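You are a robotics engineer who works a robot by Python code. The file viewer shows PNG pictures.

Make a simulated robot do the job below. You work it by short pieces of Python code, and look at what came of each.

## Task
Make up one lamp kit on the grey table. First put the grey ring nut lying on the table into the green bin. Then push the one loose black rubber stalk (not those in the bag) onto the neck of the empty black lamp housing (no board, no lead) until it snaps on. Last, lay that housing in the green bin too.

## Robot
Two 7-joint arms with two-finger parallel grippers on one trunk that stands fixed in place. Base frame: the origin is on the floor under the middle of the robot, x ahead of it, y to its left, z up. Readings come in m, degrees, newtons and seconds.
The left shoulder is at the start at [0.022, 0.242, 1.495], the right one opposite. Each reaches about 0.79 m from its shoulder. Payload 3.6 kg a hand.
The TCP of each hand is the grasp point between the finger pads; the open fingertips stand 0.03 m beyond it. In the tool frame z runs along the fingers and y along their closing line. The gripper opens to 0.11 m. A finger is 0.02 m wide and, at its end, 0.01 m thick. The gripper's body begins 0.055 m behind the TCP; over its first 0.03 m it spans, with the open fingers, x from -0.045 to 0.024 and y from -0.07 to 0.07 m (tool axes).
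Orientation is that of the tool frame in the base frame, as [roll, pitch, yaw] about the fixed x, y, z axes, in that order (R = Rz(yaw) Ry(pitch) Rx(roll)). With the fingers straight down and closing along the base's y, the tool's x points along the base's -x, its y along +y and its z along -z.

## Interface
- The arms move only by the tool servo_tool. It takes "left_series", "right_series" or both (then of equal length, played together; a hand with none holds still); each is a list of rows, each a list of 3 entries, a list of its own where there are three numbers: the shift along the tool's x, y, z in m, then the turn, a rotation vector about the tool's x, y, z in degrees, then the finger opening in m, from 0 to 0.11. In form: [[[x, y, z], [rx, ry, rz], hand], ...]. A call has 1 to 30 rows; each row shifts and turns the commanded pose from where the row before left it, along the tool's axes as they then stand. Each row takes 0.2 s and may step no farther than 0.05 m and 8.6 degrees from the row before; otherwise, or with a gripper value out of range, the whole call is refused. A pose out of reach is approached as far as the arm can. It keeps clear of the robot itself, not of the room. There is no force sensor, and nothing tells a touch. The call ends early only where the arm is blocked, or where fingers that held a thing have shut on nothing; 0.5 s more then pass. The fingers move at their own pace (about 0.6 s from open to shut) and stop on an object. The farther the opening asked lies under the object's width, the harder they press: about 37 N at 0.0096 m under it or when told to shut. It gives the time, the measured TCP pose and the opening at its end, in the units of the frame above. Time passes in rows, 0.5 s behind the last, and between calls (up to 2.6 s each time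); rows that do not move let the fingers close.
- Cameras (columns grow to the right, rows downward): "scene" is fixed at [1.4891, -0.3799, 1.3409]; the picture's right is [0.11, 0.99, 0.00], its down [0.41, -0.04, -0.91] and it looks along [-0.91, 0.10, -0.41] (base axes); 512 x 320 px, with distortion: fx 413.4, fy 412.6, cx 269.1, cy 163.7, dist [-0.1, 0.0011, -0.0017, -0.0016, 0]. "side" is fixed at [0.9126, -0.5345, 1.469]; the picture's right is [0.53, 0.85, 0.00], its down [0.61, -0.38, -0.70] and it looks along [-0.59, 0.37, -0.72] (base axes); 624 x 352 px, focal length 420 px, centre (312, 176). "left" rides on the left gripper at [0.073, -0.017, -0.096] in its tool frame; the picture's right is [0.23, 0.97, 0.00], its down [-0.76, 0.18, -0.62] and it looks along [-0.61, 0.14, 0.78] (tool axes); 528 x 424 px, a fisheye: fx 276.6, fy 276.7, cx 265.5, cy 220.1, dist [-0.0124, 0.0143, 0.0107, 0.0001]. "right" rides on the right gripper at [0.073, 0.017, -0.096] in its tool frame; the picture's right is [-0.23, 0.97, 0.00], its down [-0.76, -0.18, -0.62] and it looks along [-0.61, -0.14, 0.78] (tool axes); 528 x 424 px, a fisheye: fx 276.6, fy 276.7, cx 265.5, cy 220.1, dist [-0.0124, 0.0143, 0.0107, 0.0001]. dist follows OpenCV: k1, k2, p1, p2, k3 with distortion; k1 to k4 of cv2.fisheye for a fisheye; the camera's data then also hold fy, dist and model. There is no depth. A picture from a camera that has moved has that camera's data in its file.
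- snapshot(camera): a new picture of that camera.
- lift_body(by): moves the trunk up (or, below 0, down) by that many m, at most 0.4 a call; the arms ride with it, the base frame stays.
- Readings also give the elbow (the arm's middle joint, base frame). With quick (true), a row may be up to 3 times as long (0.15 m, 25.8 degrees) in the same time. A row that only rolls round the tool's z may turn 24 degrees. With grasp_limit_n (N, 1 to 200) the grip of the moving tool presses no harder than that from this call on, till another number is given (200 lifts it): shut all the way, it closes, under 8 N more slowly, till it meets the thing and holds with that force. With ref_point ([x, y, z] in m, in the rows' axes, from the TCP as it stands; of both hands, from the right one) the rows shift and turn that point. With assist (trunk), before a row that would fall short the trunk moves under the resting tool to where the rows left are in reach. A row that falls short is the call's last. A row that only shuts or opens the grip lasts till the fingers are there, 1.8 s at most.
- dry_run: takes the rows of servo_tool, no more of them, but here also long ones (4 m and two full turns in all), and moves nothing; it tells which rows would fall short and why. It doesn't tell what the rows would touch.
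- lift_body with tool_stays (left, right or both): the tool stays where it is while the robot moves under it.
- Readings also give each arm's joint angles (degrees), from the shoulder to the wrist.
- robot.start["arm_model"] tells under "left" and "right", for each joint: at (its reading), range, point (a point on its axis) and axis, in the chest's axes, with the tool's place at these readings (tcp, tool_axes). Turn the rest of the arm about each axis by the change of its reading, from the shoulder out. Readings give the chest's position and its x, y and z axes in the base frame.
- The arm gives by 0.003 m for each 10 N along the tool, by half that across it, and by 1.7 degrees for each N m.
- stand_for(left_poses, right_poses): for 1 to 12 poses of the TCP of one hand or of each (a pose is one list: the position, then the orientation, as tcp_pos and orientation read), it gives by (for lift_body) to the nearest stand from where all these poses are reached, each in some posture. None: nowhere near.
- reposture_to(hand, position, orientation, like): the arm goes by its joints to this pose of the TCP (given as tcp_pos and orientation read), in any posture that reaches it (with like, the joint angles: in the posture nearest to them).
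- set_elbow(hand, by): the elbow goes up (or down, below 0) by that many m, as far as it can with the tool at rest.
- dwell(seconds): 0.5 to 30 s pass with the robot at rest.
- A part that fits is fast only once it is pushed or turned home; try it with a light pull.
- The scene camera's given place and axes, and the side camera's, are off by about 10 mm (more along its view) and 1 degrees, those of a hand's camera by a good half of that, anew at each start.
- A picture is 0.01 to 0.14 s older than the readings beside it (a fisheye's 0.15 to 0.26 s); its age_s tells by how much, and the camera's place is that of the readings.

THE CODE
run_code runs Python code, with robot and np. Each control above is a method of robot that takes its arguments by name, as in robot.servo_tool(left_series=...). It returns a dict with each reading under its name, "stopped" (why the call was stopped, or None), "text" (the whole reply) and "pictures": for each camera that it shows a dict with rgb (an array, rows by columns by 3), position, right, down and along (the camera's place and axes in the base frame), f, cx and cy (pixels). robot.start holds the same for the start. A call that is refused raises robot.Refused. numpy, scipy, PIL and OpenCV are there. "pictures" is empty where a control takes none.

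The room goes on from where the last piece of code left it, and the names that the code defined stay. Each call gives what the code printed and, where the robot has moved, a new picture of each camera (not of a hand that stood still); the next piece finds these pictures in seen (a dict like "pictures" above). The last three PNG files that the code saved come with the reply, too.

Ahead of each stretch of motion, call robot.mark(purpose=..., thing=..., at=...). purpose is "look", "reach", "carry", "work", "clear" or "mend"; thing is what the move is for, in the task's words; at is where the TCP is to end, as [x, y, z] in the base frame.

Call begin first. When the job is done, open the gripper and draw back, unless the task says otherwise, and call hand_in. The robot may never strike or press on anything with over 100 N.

Request:
begin()

```text
The code runs in /workdir/runs/start0.
time_s: 0.0
left_tcp_pos: [0.2824, -0.0427, 1.0641]
left_orientation: [-180.0, 0.0, -179.9]
left_opening: 0.1101
left_joint angles: [15.5, -4.9, -54.0, 93.4, 59.9, -134.7, 106.4]
left_elbow: [0.121, 0.1907, 1.2018]
right_tcp_pos: [0.3044, -0.353, 1.0778]
right_orientation: [-179.9, 0.0, -179.9]
right_opening: 0.11
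right_joint angles: [9.3, 62.2, -37.1, 113.8, 82.1, -95.2, 67.4]
right_elbow: [0.0697, -0.5104, 1.339]
trunk travel left (down, up): [-0.608, 0.155]
chest position: [0.0016, -0.0007, 1.4934]
chest axes: [[1.0, -0.0002, -0.0064], [0.0002, 1.0, 0.0002], [0.0064, -0.0002, 1.0]]
at 0 s; pictures: scene, right, left, side
```

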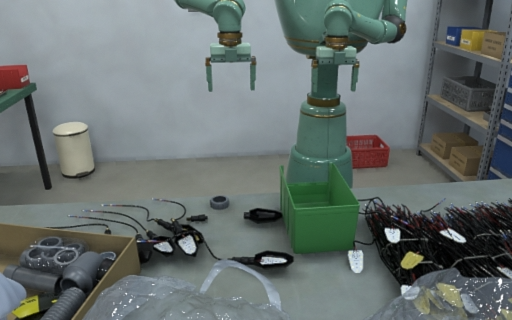

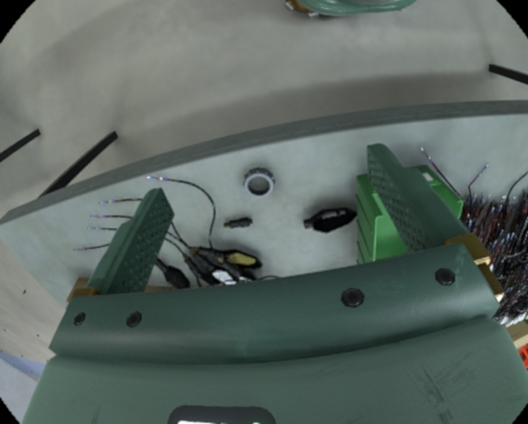

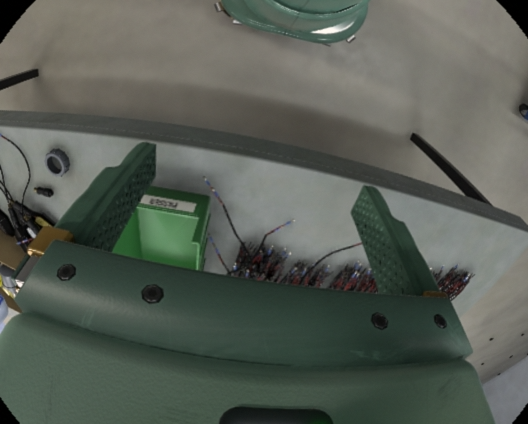

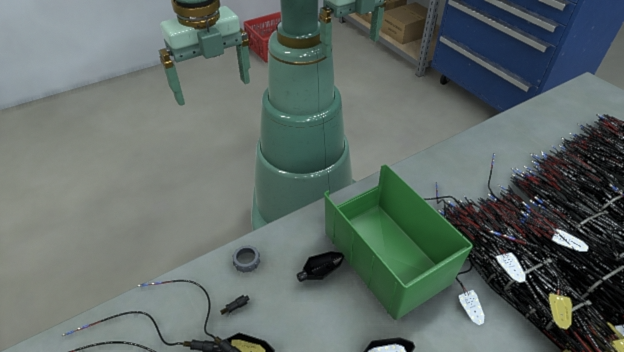

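```python
from PIL import Image
import cv2, json
S=robot.start
print(S.keys())
for k,v in S['pictures'].items():
    print(k,{a:(b if a!='rgb' else b.shape) for a,b in v.items()})
print(S['arm_model'])
def crop(p,box,s,name):
    im=Image.fromarray(p['rgb']).crop(box)
    im=im.resize((im.width*s,im.height*s),Image.BICUBIC); im.save(name)
P=S['pictures']
crop(P['side'],(200,220,380,340),6,'a.png')
crop(P['scene'],(170,170,320,270),7,'b.png')
crop(P['right'],(200,150,380,270),6,'c.png')
```

```text
dict_keys(['stopped', 'text', 'time_s', 'left_tcp_pos', 'left_orientation', 'left_opening', 'left_joint angles', 'left_elbow', 'right_tcp_pos', 'right_orientation', 'right_opening', 'right_joint angles', 'right_elbow', 'trunk travel left (down, up)', 'chest position', 'chest axes', 'pictures', 'arm_model'])
scene {'position': array([ 1.4891, -0.3799,  1.3409]), 'right': array([0.1078, 0.9942, 0.    ]), 'down': array([ 0.409 , -0.0444, -0.9115]), 'along': array([-0.9061,  0.0983, -0.4114]), 'f': 413.4, 'cx': 269.1, 'cy': 163.7, 'fy': 412.6, 'dist': array([-0.1   ,  0.0011, -0.0017, -0.0016,  0.    ]), 'model': 'radial', 'age_s': 0.135, 'rgb': (320, 512, 3)}
right {'position': array([ 0.2314, -0.3362,  1.1752]), 'right': array([ 0.227 ,  0.9739, -0.0028]), 'down': array([ 0.7615, -0.1757,  0.6239]), 'along': array([ 0.6071, -0.1438, -0.7815]), 'f': 276.6, 'cx': 265.5, 'cy': 220.1, 'fy': 276.7, 'dist': array([-0.0124,  0.0143,  0.0107,  0.0001]), 'model': 'fisheye', 'age_s': 0.203, 'rgb': (424, 528, 3)}
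left {'position': array([ 0.2089, -0.0603,  1.1595]), 'right': array([-2.274e-01,  9.738e-01,  4.000e-04]), 'down': array([0.7621, 0.1777, 0.6226]), 'along': array([ 0.6062,  0.1419, -0.7825]), 'f': 276.6, 'cx': 265.5, 'cy': 220.1, 'fy': 276.7, 'dist': array([-0.0124,  0.0143,  0.0107,  0.0001]), 'model': 'fisheye', 'age_s': 0.226, 'rgb': (424, 528, 3)}
side {'position': array([ 0.9126, -0.5345,  1.469 ]), 'right': array([0.525 , 0.8511, 0.    ]), 'down': array([ 0.6112, -0.377 , -0.6959]), 'along': array([-0.5923,  0.3654, -0.7181]), 'f': 419.6, 'cx': 312.0, 'cy': 176.0, 'age_s': 0.132, 'rgb': (352, 624, 3)}
{'left': {'at': [15.5, -4.85, -53.97, 93.45, 59.95, -134.7, 106.45], 'range': [[-66.0, 170.0], [-23.0, 147.0], [-147.0, 147.0], [2.0, 144.0], [-164.0, 164.0], [-164.0, 164.0], [-172.0, 172.0]], 'point': [[0.0196, 0.174, 0.0002], [0.0196, 0.242, 0.0002], [0.0446, 0.2341, -0.0897], [0.1188, 0.1921, -0.2928], [0.1765, 0.1145, -0.2945], [0.2806, -0.042, -0.2395], [0.2809, -0.042, -0.2945]], 'axis': [[0.0, -1.0, 0.0002], [0.9636, 0.0001, 0.2675], [-0.2665, 0.0848, 0.9601], [-0.7926, -0.5861, -0.1682], [-0.5315, 0.7992, -0.2808], [-0.8336, 0.2453, 0.4948], [-0.0063, 0.0002, 1.0]], 'slides': [False, False, False, False, False, False, False], 'tcp': [0.2818, -0.042, -0.4295], 'tool_axes': [[-1.0, 0.0001, -0.0063], [0.0001, 1.0, -0.0002], [0.0063, -0.0002, -1.0]]}, 'right': {'at': [9.29, 62.17, -37.1, 113.85, 82.12, -95.22, 67.36], 'range': [[-66.0, 170.0], [-23.0, 147.0], [-147.0, 147.0], [2.0, 144.0], [-164.0, 164.0], [-164.0, 164.0], [-172.0, 172.0]], 'point': [[0.0196, -0.1734, 0.0003], [0.0196, -0.2414, 0.0003], [0.0267, -0.3242, -0.0428], [0.0687, -0.5091, -0.155], [0.1518, -0.4727, -0.1883], [0.3022, -0.3522, -0.223], [0.3026, -0.3523, -0.278]], 'axis': [[0.0, -1.0, 0.0002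], [-0.9868, 0.0, -0.1617], [0.0755, -0.8844, -0.4606], [0.4813, -0.3722, 0.7936], [0.7682, 0.6151, -0.1774], [0.8034, -0.3327, -0.4938], [0.0073, -0.0016, -1.0]], 'slides': [False, False, False, False, False, False, False], 'tcp': [0.3036, -0.3526, -0.413], 'tool_axes': [[-1.0, -0.0017, -0.0073], [-0.0017, 1.0, -0.0017], [0.0073, -0.0016, -1.0]]}}
at 0 s; pictures: a.png, b.png, c.png
```

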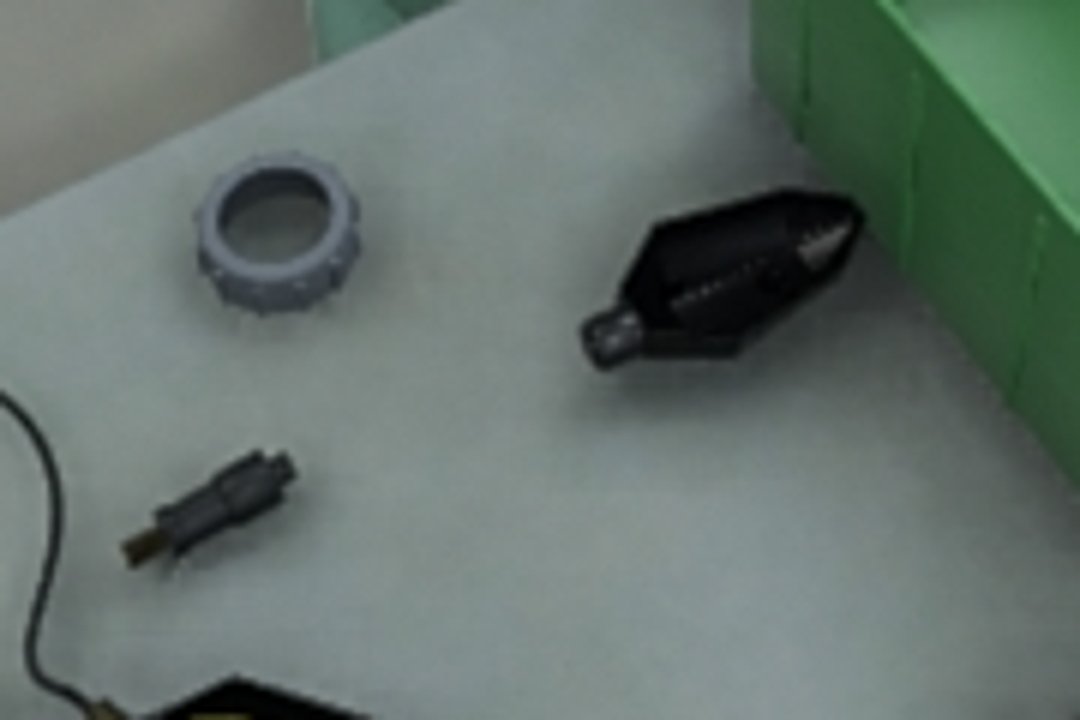

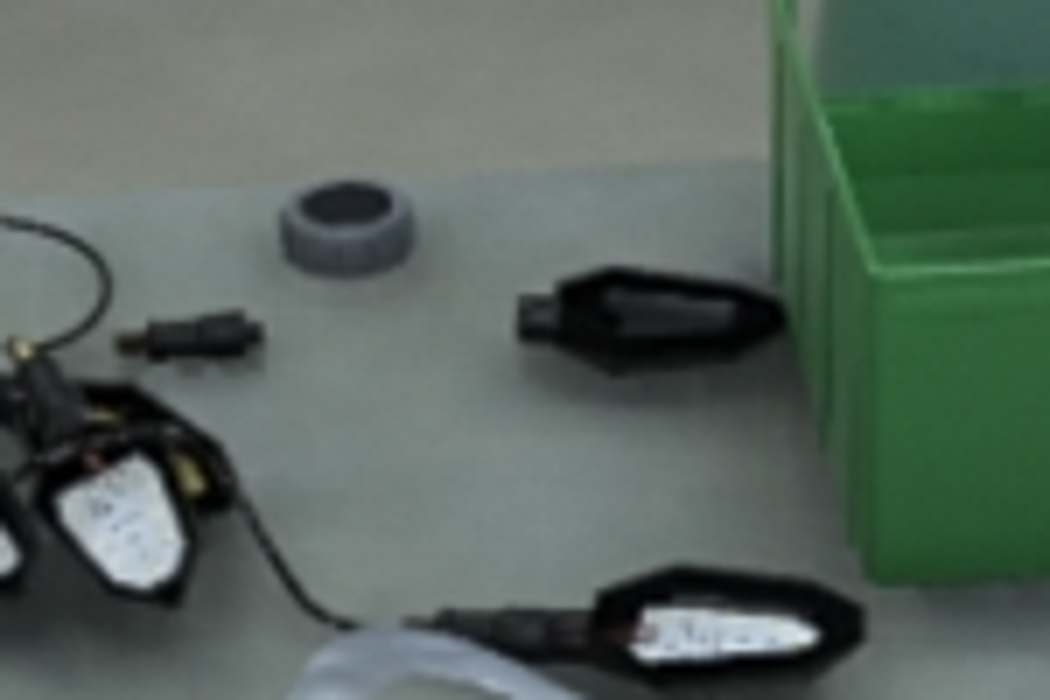

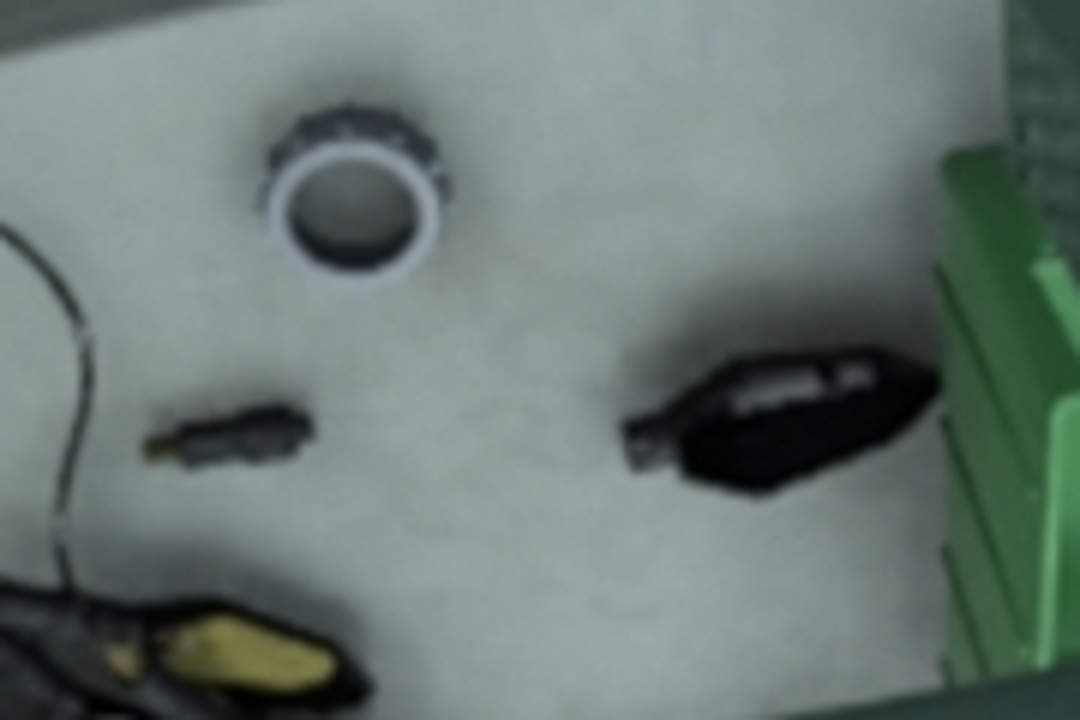

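```python
from scipy.spatial.transform import Rotation as Rot
from scipy.optimize import least_squares
def Kmat(p): return np.array([[p['f'],0,p['cx']],[0,p.get('fy',p['f']),p['cy']],[0,0,1.]])
def Rcam(p): return np.array([p['right'],p['down'],p['along']],float)
def ray(p,uv):
    pt=np.array([[uv]],float)
    if p.get('model')=='fisheye': n=cv2.fisheye.undistortPoints(pt,Kmat(p),np.array(p['dist'],float))[0,0]
    elif 'dist' in p: n=cv2.undistortPoints(pt,Kmat(p),np.array(p['dist'],float))[0,0]
    else: n=np.array([(uv[0]-p['cx'])/p['f'],(uv[1]-p['cy'])/p['f']])
    d=Rcam(p).T@np.array([n[0],n[1],1]); return np.array(p['position'],float),d/np.linalg.norm(d)
def proj(p,X):
    X=np.atleast_2d(X).astype(float); c=(X-p['position'])@Rcam(p).T
    z=np.zeros(3)
    if p.get('model')=='fisheye': return cv2.fisheye.projectPoints(c[:,None,:],z,z,Kmat(p),np.array(p['dist'],float))[0][:,0]
    return cv2.projectPoints(c,z,z,Kmat(p),np.array(p.get('dist',np.zeros(5)),float))[0][:,0]
def onz(p,uv,z):
    o,d=ray(p,uv); return o+d*(z-o[2])/d[2]
def tri(obs):
    A=np.zeros((3,3));b=np.zeros(3);rs=[ray(p,uv) for p,uv in obs]
    for o,d in rs:
        M=np.eye(3)-np.outer(d,d);A+=M;b+=M@o
    X=np.linalg.solve(A,b)
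    return X,[round(float(np.linalg.norm(np.cross(X-o,d))),4) for o,d in rs]
def snap(cam,n=6):
    ps=[robot.snapshot(camera=cam)['pictures'][cam] for i in range(n)]
    p=dict(ps[-1]); p['f32']=np.mean([q['rgb'].astype(np.float32) for q in ps],0); p['rgb']=p['f32'].round().astype(np.uint8); return p
def crop(p,box,s,name,g=1.0,pts=None):
    a=p.get('f32',p['rgb']).astype(np.float32)[box[1]:box[3],box[0]:box[2]]
    a=cv2.resize(a,None,fx=s,fy=s,interpolation=cv2.INTER_CUBIC)
    a=(255*(np.clip(a,0,255)/255)**g).astype(np.uint8).copy()
    if pts is not None:
        for u,v in pts: cv2.circle(a,(int(round((u-box[0]+.5)*s-.5)),int(round((v-box[1]+.5)*s-.5))),2,(255,0,0),-1)
    Image.fromarray(a).save(name)
def un(box,s,x,y): return ((x+.5)/s-.5+box[0],(y+.5)/s-.5+box[1])
np.set_printoptions(precision=4,suppress=True)
P0={c:snap(c) for c in ['scene','side','right','left']}
bs=((200,220),6);bc=((170,170),7);br=((200,150),6)
def T(a,b,c):
    obs=[(P0['side'],un(*bs,*a)),(P0['scene'],un(*bc,*b)),(P0['right'],un(*br,*c))]
    return tri(obs), tri(obs[:2])[0],tri(obs[1:])[0],tri(obs[::2])[0]
print('ring top',T((277,216),(346,203),(353,212)))
print('brass end',T((128,555),(118,344),(145,448)))
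print('plug end',T((292,464),(263,333),(313,428)))
print('neck end',T((590,347),(519,318),(626,447)))
print('housing tip',T((864,213),(788,316),(942,382)))
crop(P0['side'],(200,220,380,340),6,'a.png',.55)
crop(P0['scene'],(170,170,320,270),7,'b.png',.55)
crop(P0['right'],(200,150,380,270),6,'c.png',.55)
```

```text
ring top ((array([ 0.4623, -0.4064,  0.7774]), [0.0041, 0.005, 0.0031]), array([ 0.4548, -0.4071,  0.771 ]), array([ 0.4656, -0.4072,  0.775 ]), array([ 0.461 , -0.4043,  0.7821]))
brass end ((array([ 0.5393, -0.4934,  0.7651]), [0.0054, 0.0053, 0.0023]), array([ 0.5299, -0.4942,  0.7557]), array([ 0.544 , -0.4951,  0.7625]), array([ 0.5371, -0.4909,  0.7712]))
plug end ((array([ 0.5406, -0.4387,  0.7681]), [0.0057, 0.0058, 0.0033]), array([ 0.5295, -0.4393,  0.7571]), array([ 0.5461, -0.4397,  0.7653]), array([ 0.5382, -0.4367,  0.7747]))
neck end ((array([ 0.5595, -0.3438,  0.7804]), [0.0054, 0.0054, 0.0038]), array([ 0.5485, -0.3431,  0.769 ]), array([ 0.5653, -0.3437,  0.7781]), array([ 0.5572, -0.3433,  0.7869]))
housing tip ((array([ 0.5606, -0.2424,  0.7753]), [0.0048, 0.0056, 0.0041]), array([ 0.551 , -0.2406,  0.7651]), array([ 0.5656, -0.242 ,  0.7733]), array([ 0.5584, -0.2425,  0.7818]))
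at 0 s; pictures: a.png, b.png, c.png
```

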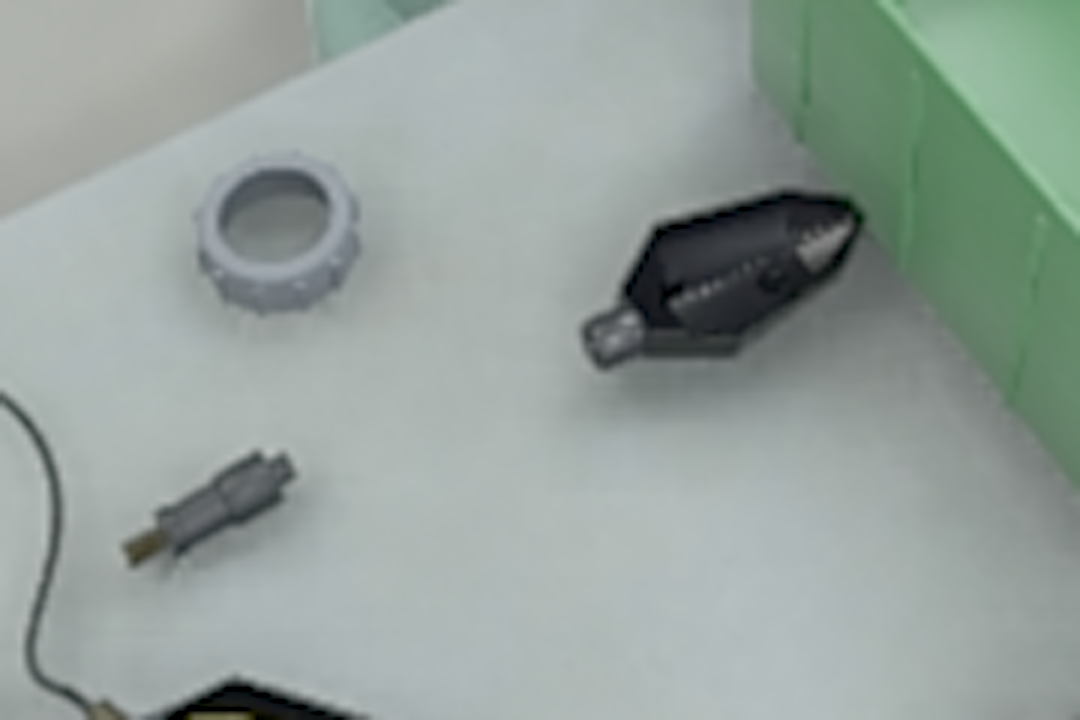

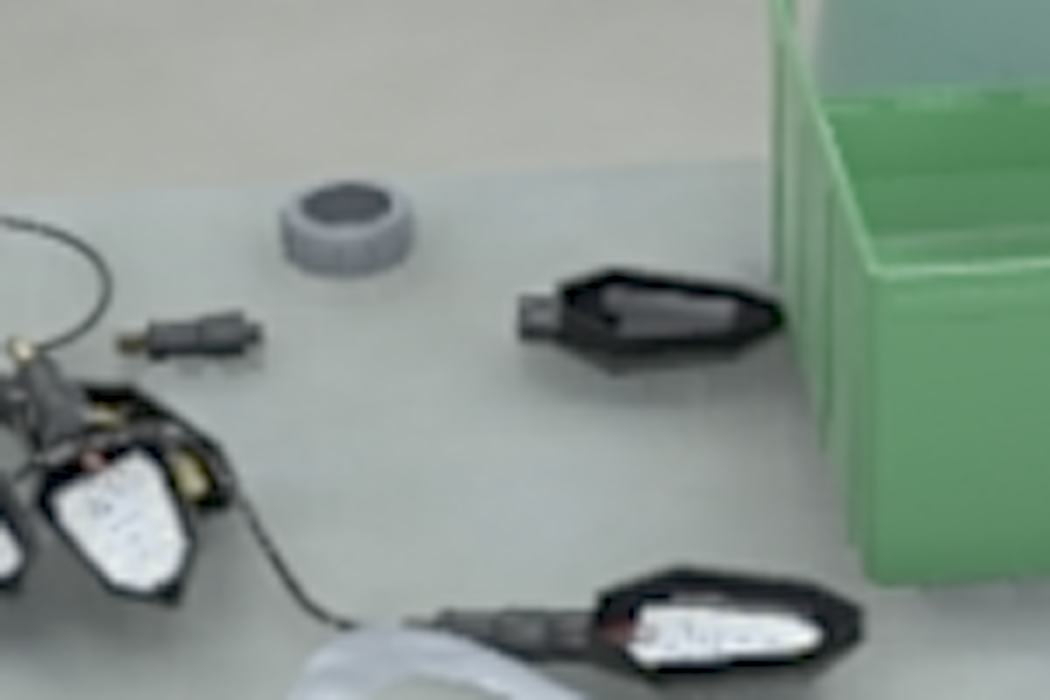

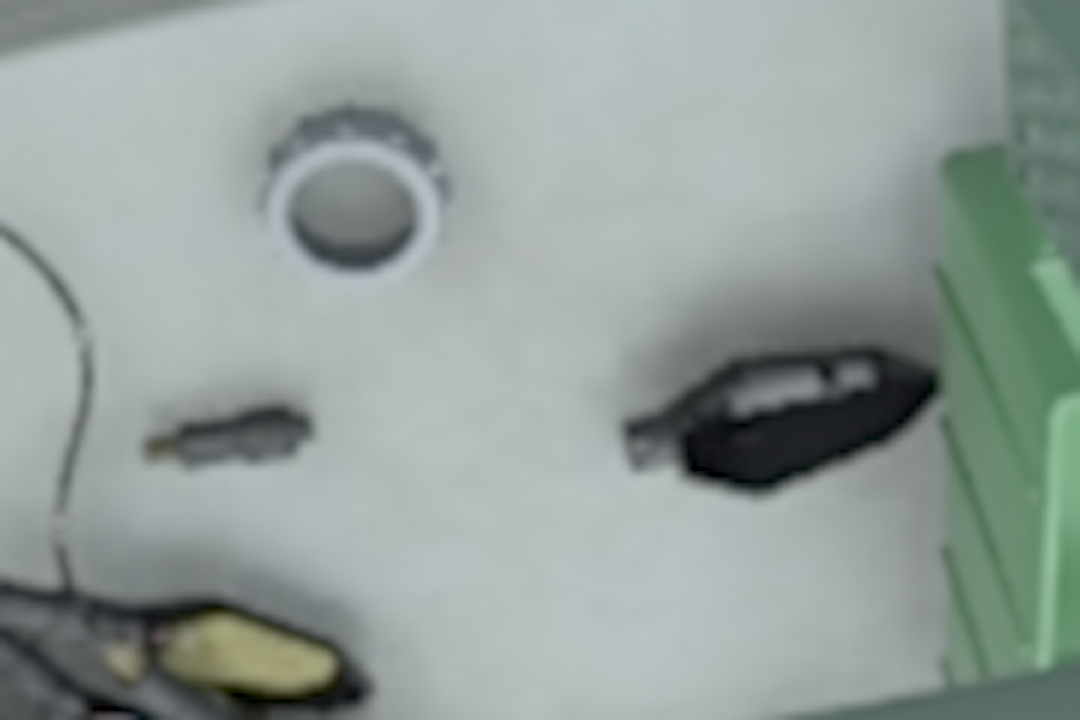

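```python
crop(P0['side'],(290,150,500,340),5,'a.png',.8)
crop(P0['scene'],(240,150,400,270),6,'b.png',.8)
crop(P0['left'],(20,130,240,300),5,'c.png',.8)
def tr(f,**k):
    try:
        r=f(**k); return r['text']
    except Exception as e: return 'ERR '+str(e)
print(tr(robot.stand_for,right_poses=[[0.462,-0.406,0.79,180,0,180]]))
print(tr(robot.stand_for,right_poses=[[0.54,-0.465,0.79,180,0,90]]))
print(tr(robot.stand_for,right_poses=[[0.54,-0.465,0.79,180,0,-90]]))
print(tr(robot.stand_for,right_poses=[[0.6,-0.15,0.80,180,0,180]]))
print(tr(robot.stand_for,left_poses=[[0.56,-0.3,0.79,180,0,90]]))
print(tr(robot.stand_for,left_poses=[[0.56,-0.3,0.79,180,0,-90]]))
print(tr(robot.stand_for,left_poses=[[0.6,-0.15,0.80,180,0,180]]))
```

```text
by: -0.3
by: -0.5
by: -0.5
by: -0.5
by: None
by: None
by: -0.6
at 0 s; pictures: scene, side, a.png, b.png, c.png
```

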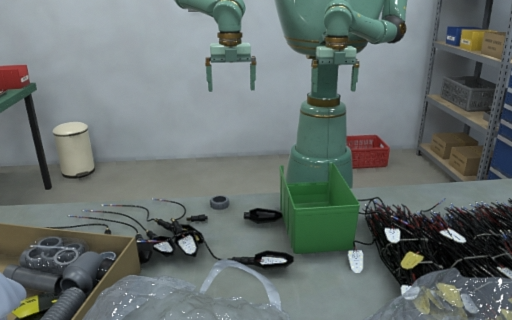

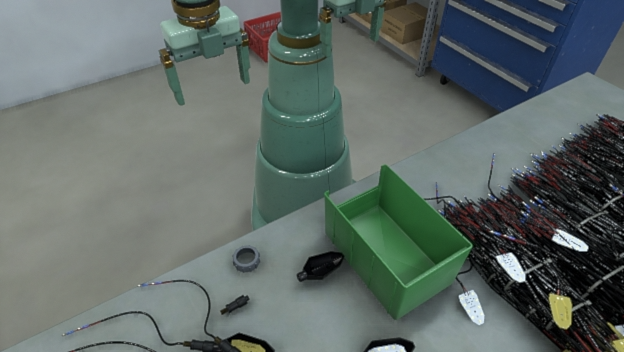

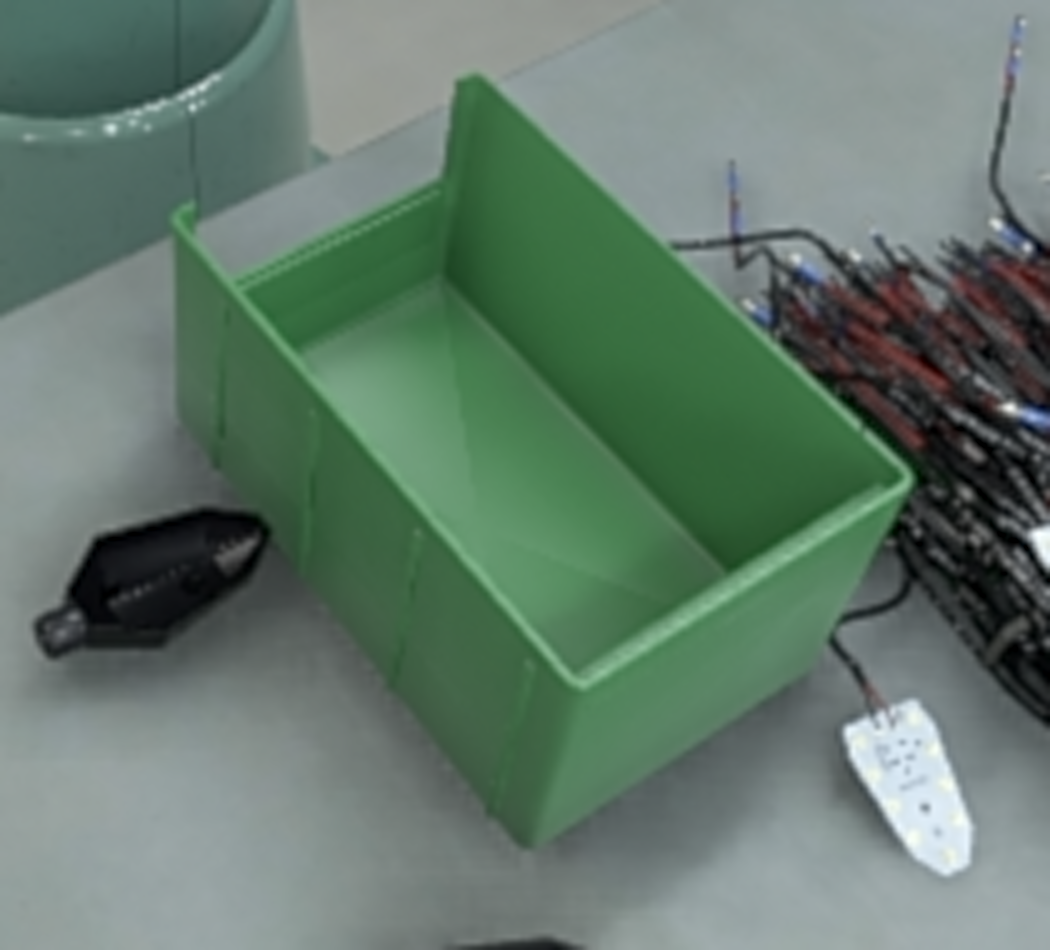

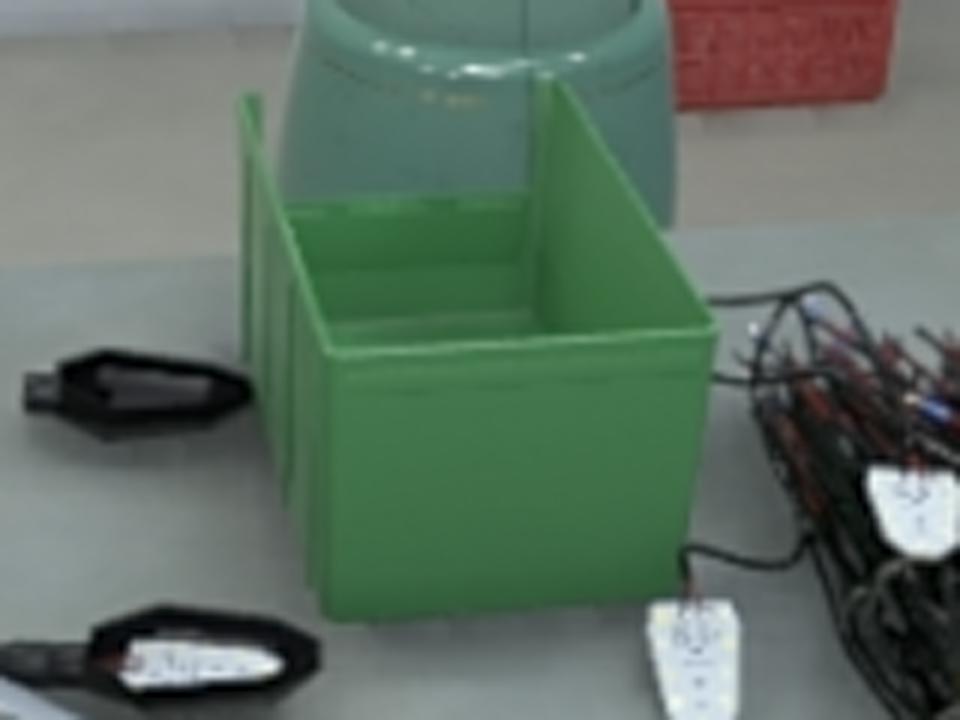

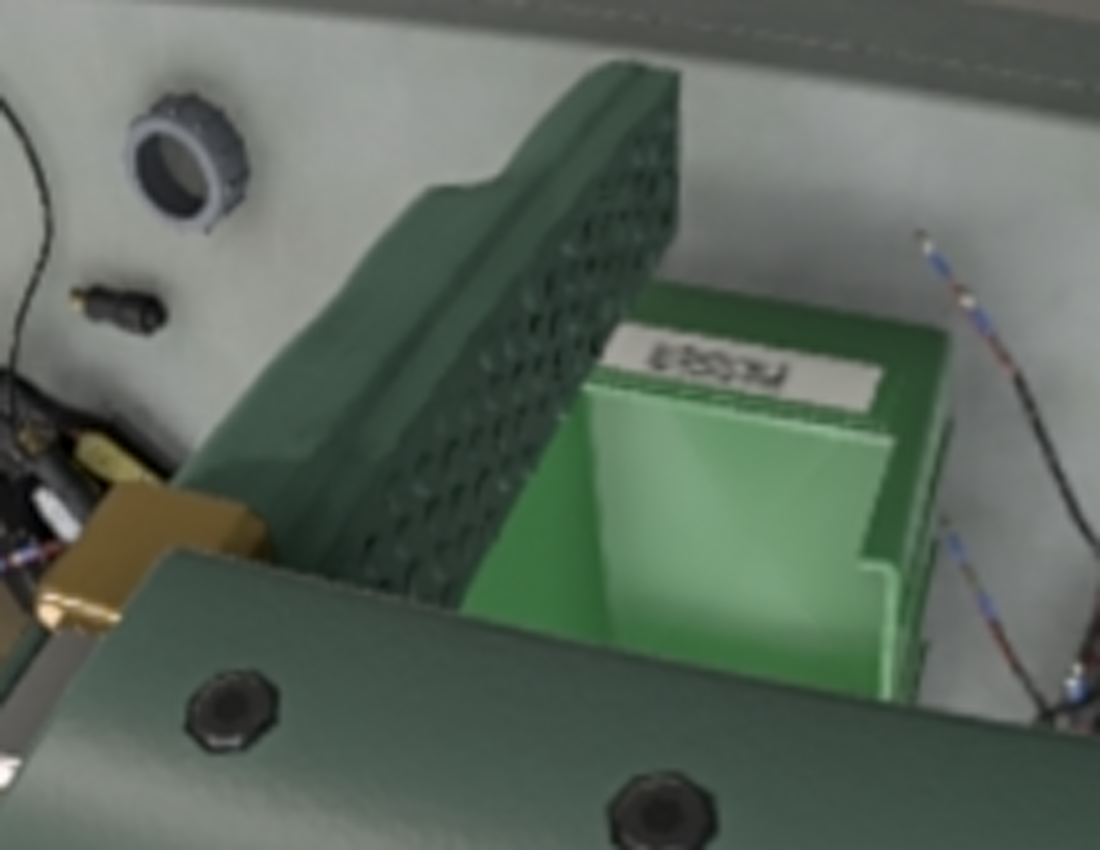

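```python
bs=((290,150),5);bc=((240,150),6)
def T2(a,b): return tri([(P0['side'],un(*bs,*a)),(P0['scene'],un(*bc,*b))])
for n,a,b in [('near-R top',(176,215),(243,97)),('near-L top',(477,76),(556,75)),('far-R top',(578,686),(332,353)),('far-L top',(912,478),(716,329)),('far-R bot',(531,850),(328,622)),('near-R bot',(176,415),(242,362)),('low wall L',(442,183),(530,192)),('floor L',(443,278),(533,305))]:
    print(n,T2(a,b))
AM=S['arm_model']
def fk(h,q,full=False):
    m=AM[h];R=np.eye(3);t=np.zeros(3);pts=[]
    for i in range(7):
        a=np.array(m['axis'][i]);p=np.array(m['point'][i]);pts.append(R@p+t)
        Ri=Rot.from_rotvec(a/np.linalg.norm(a)*np.radians(q[i]-m['at'][i])).as_matrix()
        t=t+R@(p-Ri@p);R=R@Ri
    X=R@np.array(m['tcp'])+t;Rt=R@np.array(m['tool_axes']).T
    return (X,Rt,np.array(pts)) if full else (X,Rt)
for h in ['left','right']:
    print(h,fk(h,[0,0,0,0,0,0,0],True))
print(onz(P0['side'],(200,256),.757),onz(P0['side'],(423,150),.757))
```

```text
near-R top (array([ 0.4733, -0.2372,  0.8737]), [0.0029, 0.0029])
near-L top (array([ 0.4765, -0.094 ,  0.8783]), [0.0013, 0.0013])
far-R top (array([ 0.7057, -0.236 ,  0.874 ]), [0.0014, 0.0014])
far-L top (array([ 0.7052, -0.0886,  0.8745]), [0.0017, 0.0017])
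far-R bot (array([ 0.7045, -0.2326,  0.7512]), [0.0029, 0.0029])
near-R bot (array([ 0.4671, -0.2322,  0.7321]), [0.0063, 0.0063])
low wall L (array([ 0.4748, -0.1019,  0.8177]), [0.0014, 0.0014])
floor L (array([ 0.4816, -0.0985,  0.7604]), [0.0014, 0.0014])
left (array([ 0.0199,  0.2418, -0.7898]), array([[-1.    ,  0.0002,  0.0003],
       [ 0.0002,  1.    , -0.0003],
       [-0.0003, -0.0003, -1.    ]]), array([[ 0.0196,  0.174 ,  0.0002],
       [ 0.0196,  0.242 ,  0.0002],
       [ 0.0197,  0.242 , -0.0934],
       [ 0.0489,  0.242 , -0.3118],
       [ 0.0197,  0.2419, -0.404 ],
       [ 0.0198,  0.2419, -0.5998],
       [ 0.0198,  0.2418, -0.6548]]))
right (array([ 0.0199, -0.2416, -0.7896]), array([[-1.    ,  0.0001,  0.0003],
       [ 0.0002,  1.    , -0.0002],
       [-0.0003, -0.0003, -1.    ]]), array([[ 0.0196, -0.1734,  0.0003],
       [ 0.0196, -0.2414,  0.0003],
       [ 0.0197, -0.2414, -0.0933],
       [ 0.0489, -0.2414, -0.3117],
       [ 0.0198, -0.2415, -0.4038],
       [ 0.0199, -0.2414, -0.5996],
       [ 0.0199, -0.2415, -0.6546]]))
[ 0.3972 -0.479   0.757 ] [0.3944 0.1131 0.757 ]
at 0 s; pictures: none, as the robot has not moved
```

```python
for x in [0.40,0.45,0.5,0.53,0.55,0.57,0.59,0.61,0.63,0.66,0.7,0.75,0.8,0.85]:
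    print(x,tr(robot.stand_for,right_poses=[[x,-0.242,0.79,180,0,-90]]))
def RE(o): return Rot.from_euler('xyz',o,degrees=True).as_matrix()
def ik(h,X,R,chest,q0,n=1,seed=0):
    lo,hi=np.array(AM[h]['range']).T; out=[]; rng=np.random.default_rng(seed)
    for k in range(n):
        qs=np.clip(np.array(q0,float),lo+1,hi-1) if k==0 else rng.uniform(lo,hi)*.9+.1*(lo+hi)/2
        def f(q):
            x,r=fk(h,q); return np.r_[(x+chest-X)*1000,np.degrees(Rot.from_matrix(r@R.T).as_rotvec())*3,(q-qs)*0.01]
        s=least_squares(f,qs,bounds=(lo,hi),max_nfev=60)
        out.append((round(float(np.linalg.norm(s.fun[:6])),1),s.x.round(0),(fk(h,s.x,True)[2][3]+chest).round(3)))
    return out
ch=np.array([0.002,0,1.093])
print(ik('left',np.array([.2824,-.0427,.95]),RE([180,0,180]),ch,S['left_joint angles']))
print(ik('left',np.array([.2824,-.0427,1.064]),RE([180,0,180]),ch,S['left_joint angles']))
print(ik('right',np.array([.304,-.353,.96]),RE([180,0,180]),ch,S['right_joint angles']))
print(ik('right',np.array([.304,-.353,1.078]),RE([180,0,180]),ch,S['right_joint angles']))
crop(P0['scene'],(190,0,380,110),6,'a.png',.8)
crop(P0['side'],(140,0,280,115),7,'b.png',.8)
```

```text
0.4 by: -0.2
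0.45 by: -0.3
0.5 by: -0.3
0.53 by: -0.4
0.55 by: -0.4
0.57 by: -0.4
0.59 by: -0.5
0.61 by: -0.5
0.63 by: -0.5
0.66 by: -0.6
0.7 by: -0.6
0.75 by: -0.6
0.8 by: None
0.85 by: None
[(0.0, array([  85.,    4.,  -77.,  111.,  137., -130.,  154.]), array([0.334, 0.234, 1.073]))]
[(0.0, array([ 104.,    3.,  -73.,  103.,  156., -131.,  152.]), array([0.324, 0.233, 1.176]))]
[(0.0, array([  57.,   78.,  -41.,  130.,  146., -135.,  100.]), array([ 0.102, -0.543,  1.067]))]
[(0.0, array([ 152.,   73., -125.,  120.,  164., -130.,   92.]), array([ 0.091, -0.532,  1.188]))]
at 0 s; pictures: scene, side, a.png, b.png
```

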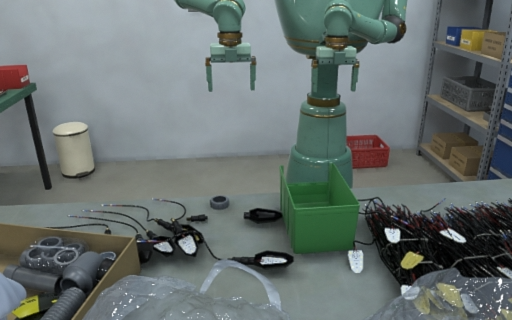

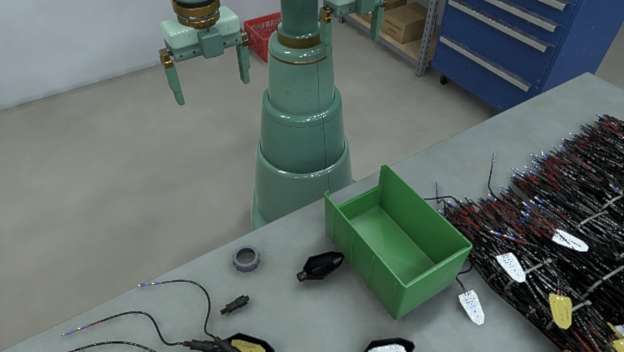

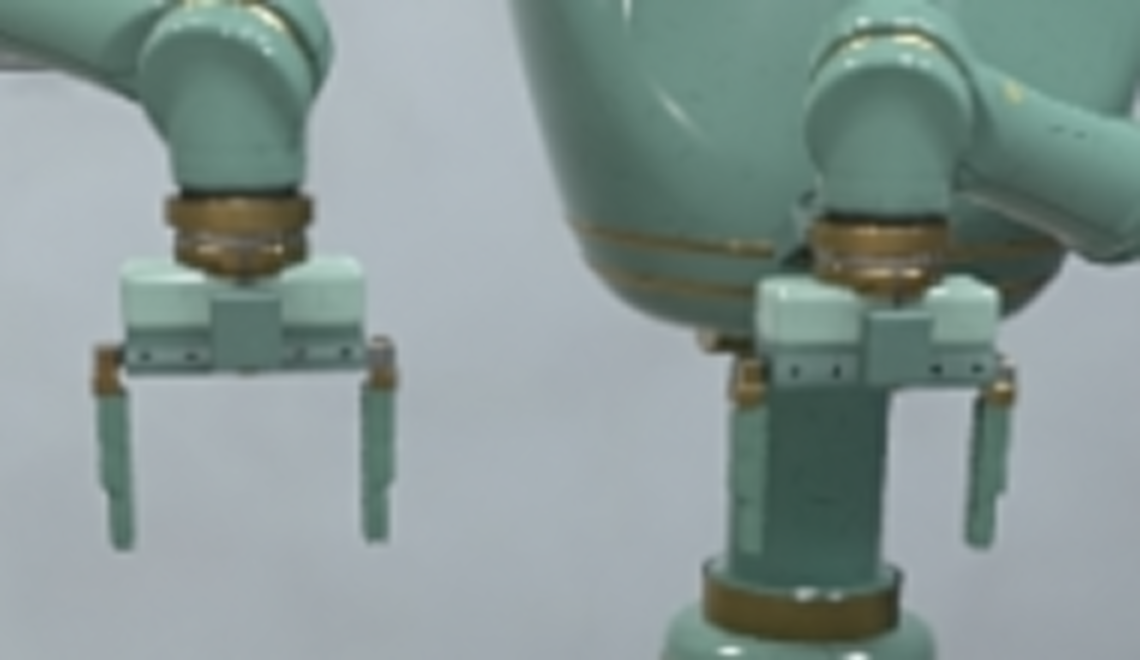

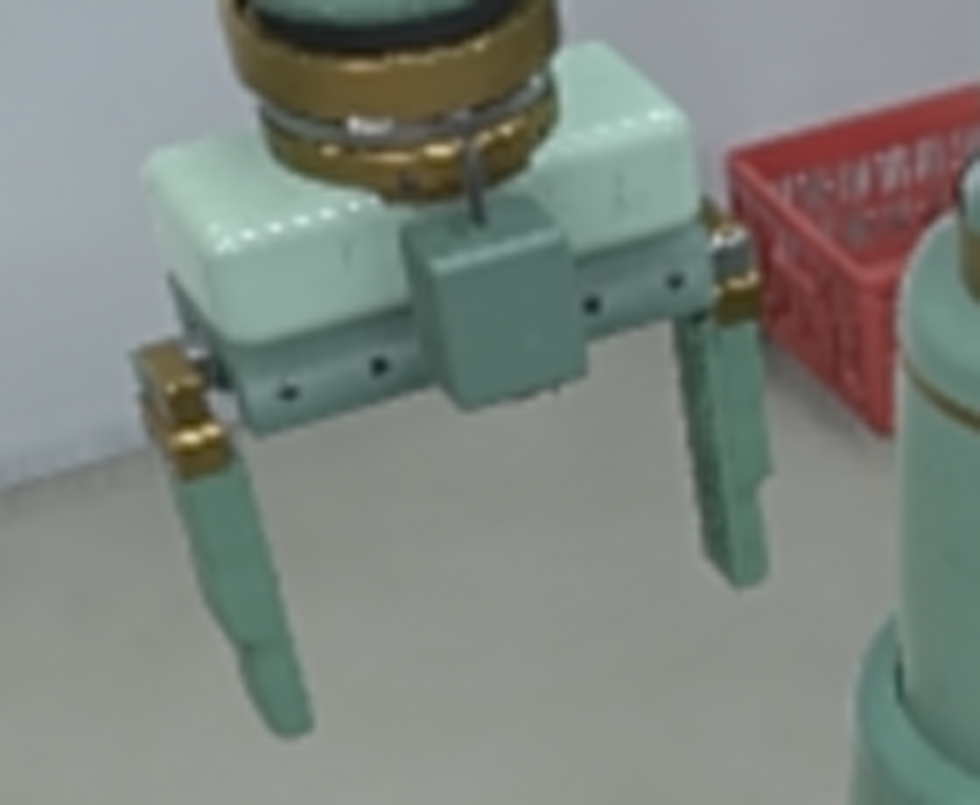

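```python
from scipy.spatial.transform import Slerp
def Rxz(x,z):
    z=np.array(z,float);z/=np.linalg.norm(z);x=np.array(x,float);x-=z*(x@z);x/=np.linalg.norm(x);return np.c_[x,np.cross(z,x),z]
def follow(h,X0,R0,X1,R1,ch0,ch1,q,n=12):
    sl=Slerp([0,1],Rot.from_matrix([R0,R1]));w=0
    for t in np.linspace(0,1,n+1)[1:]:
        e,q,el=ik(h,np.array(X0)*(1-t)+np.array(X1)*t,sl(t).as_matrix(),ch0*(1-t)+ch1*t,q)[0];w=max(w,e)
    return w,e,q,el
ch0=np.array([.002,0,1.293]);ch=np.array([0.012,0,1.045])
Rd=RE([180,0,180]);Rr=RE([180,0,-90])
L0=[.2824,-.0427,.864]
r=follow('left',L0,Rd,L0,Rd,ch0,ch,S['left_joint angles']);print(r);qL=r[2]
for X in ([.46,-.2,.97],[.48,-.25,.97],[.44,-.27,.95]):
  for a in (15,30,45,60):
    c,s=np.cos(np.radians(a)),np.sin(np.radians(a))
    for nm,x in (('camneck',[-s,-c,0]),('camup',[0,0,1]),('camtip',[s,c,0])):
        print(X,a,nm,follow('left',L0,Rd,X,Rxz(x,[c,-s,0]),ch,ch,qL,8))
r=follow('right',S['right_tcp_pos'],Rd,[.462,-.406,1.078],Rr,np.array([.002,0,1.493]),np.array([.002,0,1.493]),S['right_joint angles']);print(r)
r=follow('right',[.462,-.406,.878],Rr,[.462,-.406,.878],Rr,ch0,ch,r[2]);print(r);qR=r[2]
for X in ([.55,-.16,.93],[.48,-.3,1.0],[.54,-.47,.79]):
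    print(X,follow('right',[.462,-.406,.878],Rr,X,Rr,ch,ch,qR))
```

```text
(0, 0.0, array([  70.,    1.,  -72.,  113.,  139., -150.,  168.]), array([0.328, 0.222, 0.945]))
[0.46, -0.2, 0.97] 15 camneck (0, 0.0, array([ 42., -21., -65.,  89., -19., -85., 172.]), array([0.229, 0.105, 0.844]))
[0.46, -0.2, 0.97] 15 camup (89.0, 89.0, array([ 13., -23., -38., 101.,   3., -28., 172.]), array([0.116, 0.104, 0.777]))
[0.46, -0.2, 0.97] 15 camtip (0, 0.0, array([ 104.,  -21., -115.,   89.,   49., -107.,   63.]), array([0.308, 0.105, 1.102]))
[0.46, -0.2, 0.97] 30 camneck (0, 0.0, array([ 47., -11., -67.,  97.,  -7., -72., 166.]), array([0.258, 0.154, 0.847]))
[0.46, -0.2, 0.97] 30 camup (55.0, 55.0, array([ 16., -23., -38., 100.,  13., -33., 172.]), array([0.133, 0.104, 0.783]))
[0.46, -0.2, 0.97] 30 camtip (0, 0.0, array([ 107.,  -14., -118.,   97.,   32.,  -89.,   60.]), array([0.319, 0.142, 1.119]))
[0.46, -0.2, 0.97] 45 camneck (0, 0.0, array([ 32., -15., -49., 100.,   7., -50., 123.]), array([0.206, 0.141, 0.806]))
[0.46, -0.2, 0.97] 45 camup (23.8, 23.8, array([ 21., -23., -36.,  99.,  25., -42., 172.]), array([0.153, 0.104, 0.791]))
[0.46, -0.2, 0.97] 45 camtip (0, 0.0, array([ 105.,   -6., -118.,  100.,   10.,  -69.,   56.]), array([0.332, 0.186, 1.114]))
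[0.46, -0.2, 0.97] 60 camneck (0, 0.0, array([ 28., -20., -35.,  97.,  43., -52.,  83.]), array([0.185, 0.117, 0.802]))
[0.46, -0.2, 0.97] 60 camup (0, 0.0, array([ 26., -23., -33.,  97.,  44., -54., 169.]), array([0.176, 0.106, 0.803]))
[0.46, -0.2, 0.97] 60 camtip (0, 0.0, array([ 101.,    2., -116.,   97.,  -15.,  -46.,   56.]), array([0.341, 0.225, 1.094]))
[0.48, -0.25, 0.97] 15 camneck (21.6, 21.6, array([ 49., -23., -67.,  79., -16., -76., 172.]), array([0.247, 0.095, 0.871]))
[0.48, -0.25, 0.97] 15 camup (106.4, 106.4, array([ 23., -23., -39.,  88.,   8., -23., 172.]), array([0.163, 0.103, 0.797]))
[0.48, -0.25, 0.97] 15 camtip (9.9, 3.1, array([ 74., -23., -90.,  73.,  13., -96.,  27.]), array([0.297, 0.093, 0.97 ]))
[0.48, -0.25, 0.97] 30 camneck (0, 0.0, array([ 51., -19., -68.,  81., -11., -66., 170.]), array([0.262, 0.114, 0.876]))
[0.48, -0.25, 0.97] 30 camup (70.3, 70.3, array([ 27., -23., -40.,  86.,  17., -26., 172.]), array([0.179, 0.103, 0.806]))
[0.48, -0.25, 0.97] 30 camtip (0, 0.0, array([ 104.,  -21., -117.,   81.,   30.,  -80.,   54.]), array([0.308, 0.104, 1.099]))
[0.48, -0.25, 0.97] 45 camneck (0, 0.0, array([ 39., -21., -51.,  85.,   1., -44., 128.]), array([0.224, 0.11 , 0.836]))
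[0.48, -0.25, 0.97] 45 camup (35.6, 35.6, array([ 31., -23., -40.,  84.,  28., -32., 172.]), array([0.195, 0.103, 0.817]))
[0.48, -0.25, 0.97] 45 camtip (0, 0.0, array([ 104.,  -14., -118.,   85.,   10.,  -62.,   55.]), array([0.322, 0.14 , 1.103]))
[0.48, -0.25, 0.97] 60 camneck (0, 0.0, array([ 36., -23., -39.,  83.,  39., -42.,  85.]), array([0.214, 0.103, 0.832]))
[0.48, -0.25, 0.97] 60 camup (2.9, 2.9, array([ 36., -23., -39.,  83.,  41., -41., 172.]), array([0.214, 0.103, 0.831]))
[0.48, -0.25, 0.97] 60 camtip (0, 0.0, array([  98.,   -7., -113.,   83.,  -17.,  -39.,   54.]), array([0.337, 0.18 , 1.076]))
[0.44, -0.27, 0.95] 15 camneck (32.7, 32.7, array([ 44., -23., -71.,  83., -19., -77., 172.]), array([0.229, 0.095, 0.852]))
[0.44, -0.27, 0.95] 15 camup (112.4, 112.4, array([ 16., -23., -43.,  92.,   4., -21., 172.]), array([0.129, 0.102, 0.782]))
[0.44, -0.27, 0.95] 15 camtip (23.6, 17.7, array([ 67., -23., -90.,  78.,   8., -97.,  25.]), array([0.286, 0.093, 0.939]))
[0.44, -0.27, 0.95] 30 camneck (0, 0.0, array([ 46., -23., -71.,  82., -16., -69., 172.]), array([0.237, 0.097, 0.859]))
[0.44, -0.27, 0.95] 30 camup (76.5, 76.5, array([ 20., -23., -44.,  89.,  13., -24., 172.]), array([0.147, 0.101, 0.79 ]))
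[0.44, -0.27, 0.95] 30 camtip (0, 0.0, array([  93.,  -23., -110.,   82.,   26.,  -88.,   48.]), array([0.308, 0.095, 1.049]))
[0.44, -0.27, 0.95] 45 camneck (0, 0.0, array([ 37., -21., -59.,  87.,  -8., -46., 139.]), array([0.212, 0.109, 0.827]))
[0.44, -0.27, 0.95] 45 camup (41.8, 41.8, array([ 25., -23., -44.,  87.,  23., -29., 172.]), array([0.167, 0.101, 0.8  ]))
[0.44, -0.27, 0.95] 45 camtip (0, 0.0, array([ 105.,  -20., -121.,   87.,   15.,  -70.,   60.]), array([0.309, 0.109, 1.104]))
[0.44, -0.27, 0.95] 60 camneck (0, 0.0, array([ 31., -23., -46.,  86.,  29., -39.,  93.]), array([0.195, 0.103, 0.817]))
[0.44, -0.27, 0.95] 60 camup (9.0, 9.0, array([ 30., -23., -44.,  86.,  36., -37., 172.]), array([0.189, 0.102, 0.814]))
[0.44, -0.27, 0.95] 60 camtip (0, 0.0, array([ 102.,  -13., -121.,   86.,  -10.,  -51.,   63.]), array([0.325, 0.145, 1.094]))
(0, 0.0, array([  35.,   44.,  -39.,   71.,   85., -102.,  -46.]), array([ 0.178, -0.443,  1.312]))
(0, 0.0, array([  64.,   59.,  -49.,   91.,  130., -139.,  -12.]), array([ 0.201, -0.498,  0.984]))
[0.55, -0.16, 0.93] (0, 0.0, array([  85.,   21.,  -65.,   68.,  131., -141.,    8.]), array([ 0.332, -0.329,  1.031]))
[0.48, -0.3, 1.0] (0, 0.0, array([  95.,   47.,  -71.,   87.,  153., -149.,   12.]), array([ 0.261, -0.452,  1.076]))
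[0.54, -0.47, 0.79] (0, 0.0, array([  61.,   43.,  -40.,   54.,   99., -124.,  -48.]), array([ 0.254, -0.44 ,  0.949]))
at 0 s; pictures: none, as the robot has not moved
```

```python
from scipy.interpolate import PchipInterpolator
CMD={h:[np.array(S[h+'_tcp_pos'],float),RE(S[h+'_orientation']),0.11] for h in ('left','right')}
LAST=S
def meas(h,r=None):
    r=r or LAST; return np.array(r[h+'_tcp_pos'],float),RE(r[h+'_orientation'])
def sync(h):
    CMD[h][0],CMD[h][1]=meas(h)
def show(r):
    global LAST; LAST=r
    print('t',r['time_s'],'stopped',r['stopped'],'chest',r['chest position'])
    for h in ('left','right'):
        X,R=meas(h,r)
        print(h,r[h+'_tcp_pos'],r[h+'_orientation'],r[h+'_opening'],r[h+'_joint angles'],r[h+'_elbow'],'err mm',((X-CMD[h][0])*1000).round(1),'deg',np.degrees(Rot.from_matrix(R@CMD[h][1].T).as_rotvec()).round(2))
def plan(h,wps,n=None,v=0.04,w=7.5):
    # wps: list of (pos,R,opening); smooth path through them, eased at both ends
    X0,R0,g0=CMD[h];Xs=[X0];Rs=[R0];gs=[g0]
    for X,R,g in wps:
        Xs.append(Xs[-1] if X is None else np.array(X,float));Rs.append(Rs[-1] if R is None else R);gs.append(gs[-1] if g is None else g)
    c=[0]
    for i in range(1,len(Xs)):
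        c.append(c[-1]+max(np.linalg.norm(Xs[i]-Xs[i-1])/v,np.degrees(Rot.from_matrix(Rs[i]@Rs[i-1].T).magnitude())/w,1e-3))
    c=np.array(c)
    if n is None: n=int(np.ceil(c[-1]+1.0))
    wt=np.ones(n)
    if n>=3: wt[0]=.5;wt[-1]=.5
    ts=np.minimum(np.cumsum(wt)/wt.sum()*c[-1],c[-1])
    fx=PchipInterpolator(c,np.array(Xs));sl=Slerp(c,Rot.from_matrix(Rs))
    rows=[];Xp,Rp=X0,R0
    for t in ts:
        X=fx(t);R=sl(t).as_matrix();g=float(np.interp(t,c,gs))
        rows.append([(Rp.T@(X-Xp)).tolist(),np.degrees(Rot.from_matrix(Rp.T@R).as_rotvec()).tolist(),round(g,5)]);Xp,Rp=X,R
    return rows,[Xp,Rp,gs[-1]]
def go(left=None,right=None,n=None,v=0.04,w=7.5,dry=False,**k):
    hs={h:x for h,x in (('left',left),('right',right)) if x is not None}
    if n is None: n=max(len(plan(h,x,None,v,w)[0]) for h,x in hs.items())
    pl={h:plan(h,x,n,v,w) for h,x in hs.items()}
    a={h+'_series':p[0] for h,p in pl.items()}
    if dry: print(n,'rows:',tr(robot.dry_run,**a));return
    r=robot.servo_tool(**a,**k)
    for h,p in pl.items(): CMD[h]=p[1]
    show(r);return r
def grip(h,g,**k):
    r=robot.servo_tool(**{h+'_series':[[[0,0,0],[0,0,0],g]]},**k);CMD[h][2]=g;show(r);return r
go(right=[([.462,-.406,1.078],Rr,.08)],dry=True)
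robot.mark(purpose='reach',thing='grey ring nut',at=[.462,-.406,.79])
r=go(right=[([.462,-.406,1.078],Rr,.08)])
P1={c:snap(c,4) for c in ['scene','side','right']};S1=r
if not r['stopped']:
    r=robot.lift_body(by=-0.2)
    for h in CMD: CMD[h][0]=CMD[h][0]+[0,0,-.2]
    show(r);S2=r
    P2={c:snap(c,4) for c in ['scene','side','right','left']}
    crop(P1['right'],(0,0,528,424),2,'a.png',.8)
    crop(P2['right'],(0,0,528,424),2,'b.png',.7)
```

```text
13 rows: every row is in reach
t 3.1 stopped None chest [0.0017, -0.0007, 1.4934]
left [0.2828, -0.0429, 1.0638] [-180.0, 0.0, -179.9] 0.1101 [15.6, -4.9, -54.0, 93.3, 59.9, -134.6, 106.4] [0.121, 0.1907, 1.2018] err mm [ 0.4 -0.2 -0.3] deg [0. 0. 0.]
right [0.4614, -0.4056, 1.0783] [179.7, 0.0, -89.7] 0.0809 [36.3, 44.4, -40.6, 71.8, 86.3, -101.3, -45.8] [0.1822, -0.4435, 1.3143] err mm [-0.6  0.4  0.3] deg [-0.   0.3  0.3]
t 6.1 stopped None chest [0.0245, -0.0006, 1.2946]
left [0.28, -0.0422, 0.8641] [-180.0, 0.0, -179.9] 0.1101 [15.2, -4.9, -54.5, 97.3, 59.0, -137.7, 108.7] [0.1223, 0.1864, 0.994] err mm [-2.4  0.5 -0. ] deg [0. 0. 0.]
right [0.4616, -0.4065, 0.8812] [179.9, 0.0, -90.0] 0.0809 [37.9, 49.5, -43.6, 78.8, 88.5, -99.0, -42.5] [0.1843, -0.466, 1.1236] err mm [-0.4 -0.5  3.2] deg [-0.   0.1 -0. ]
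at 6 s; pictures: scene, right, left, side, a.png, b.png
```

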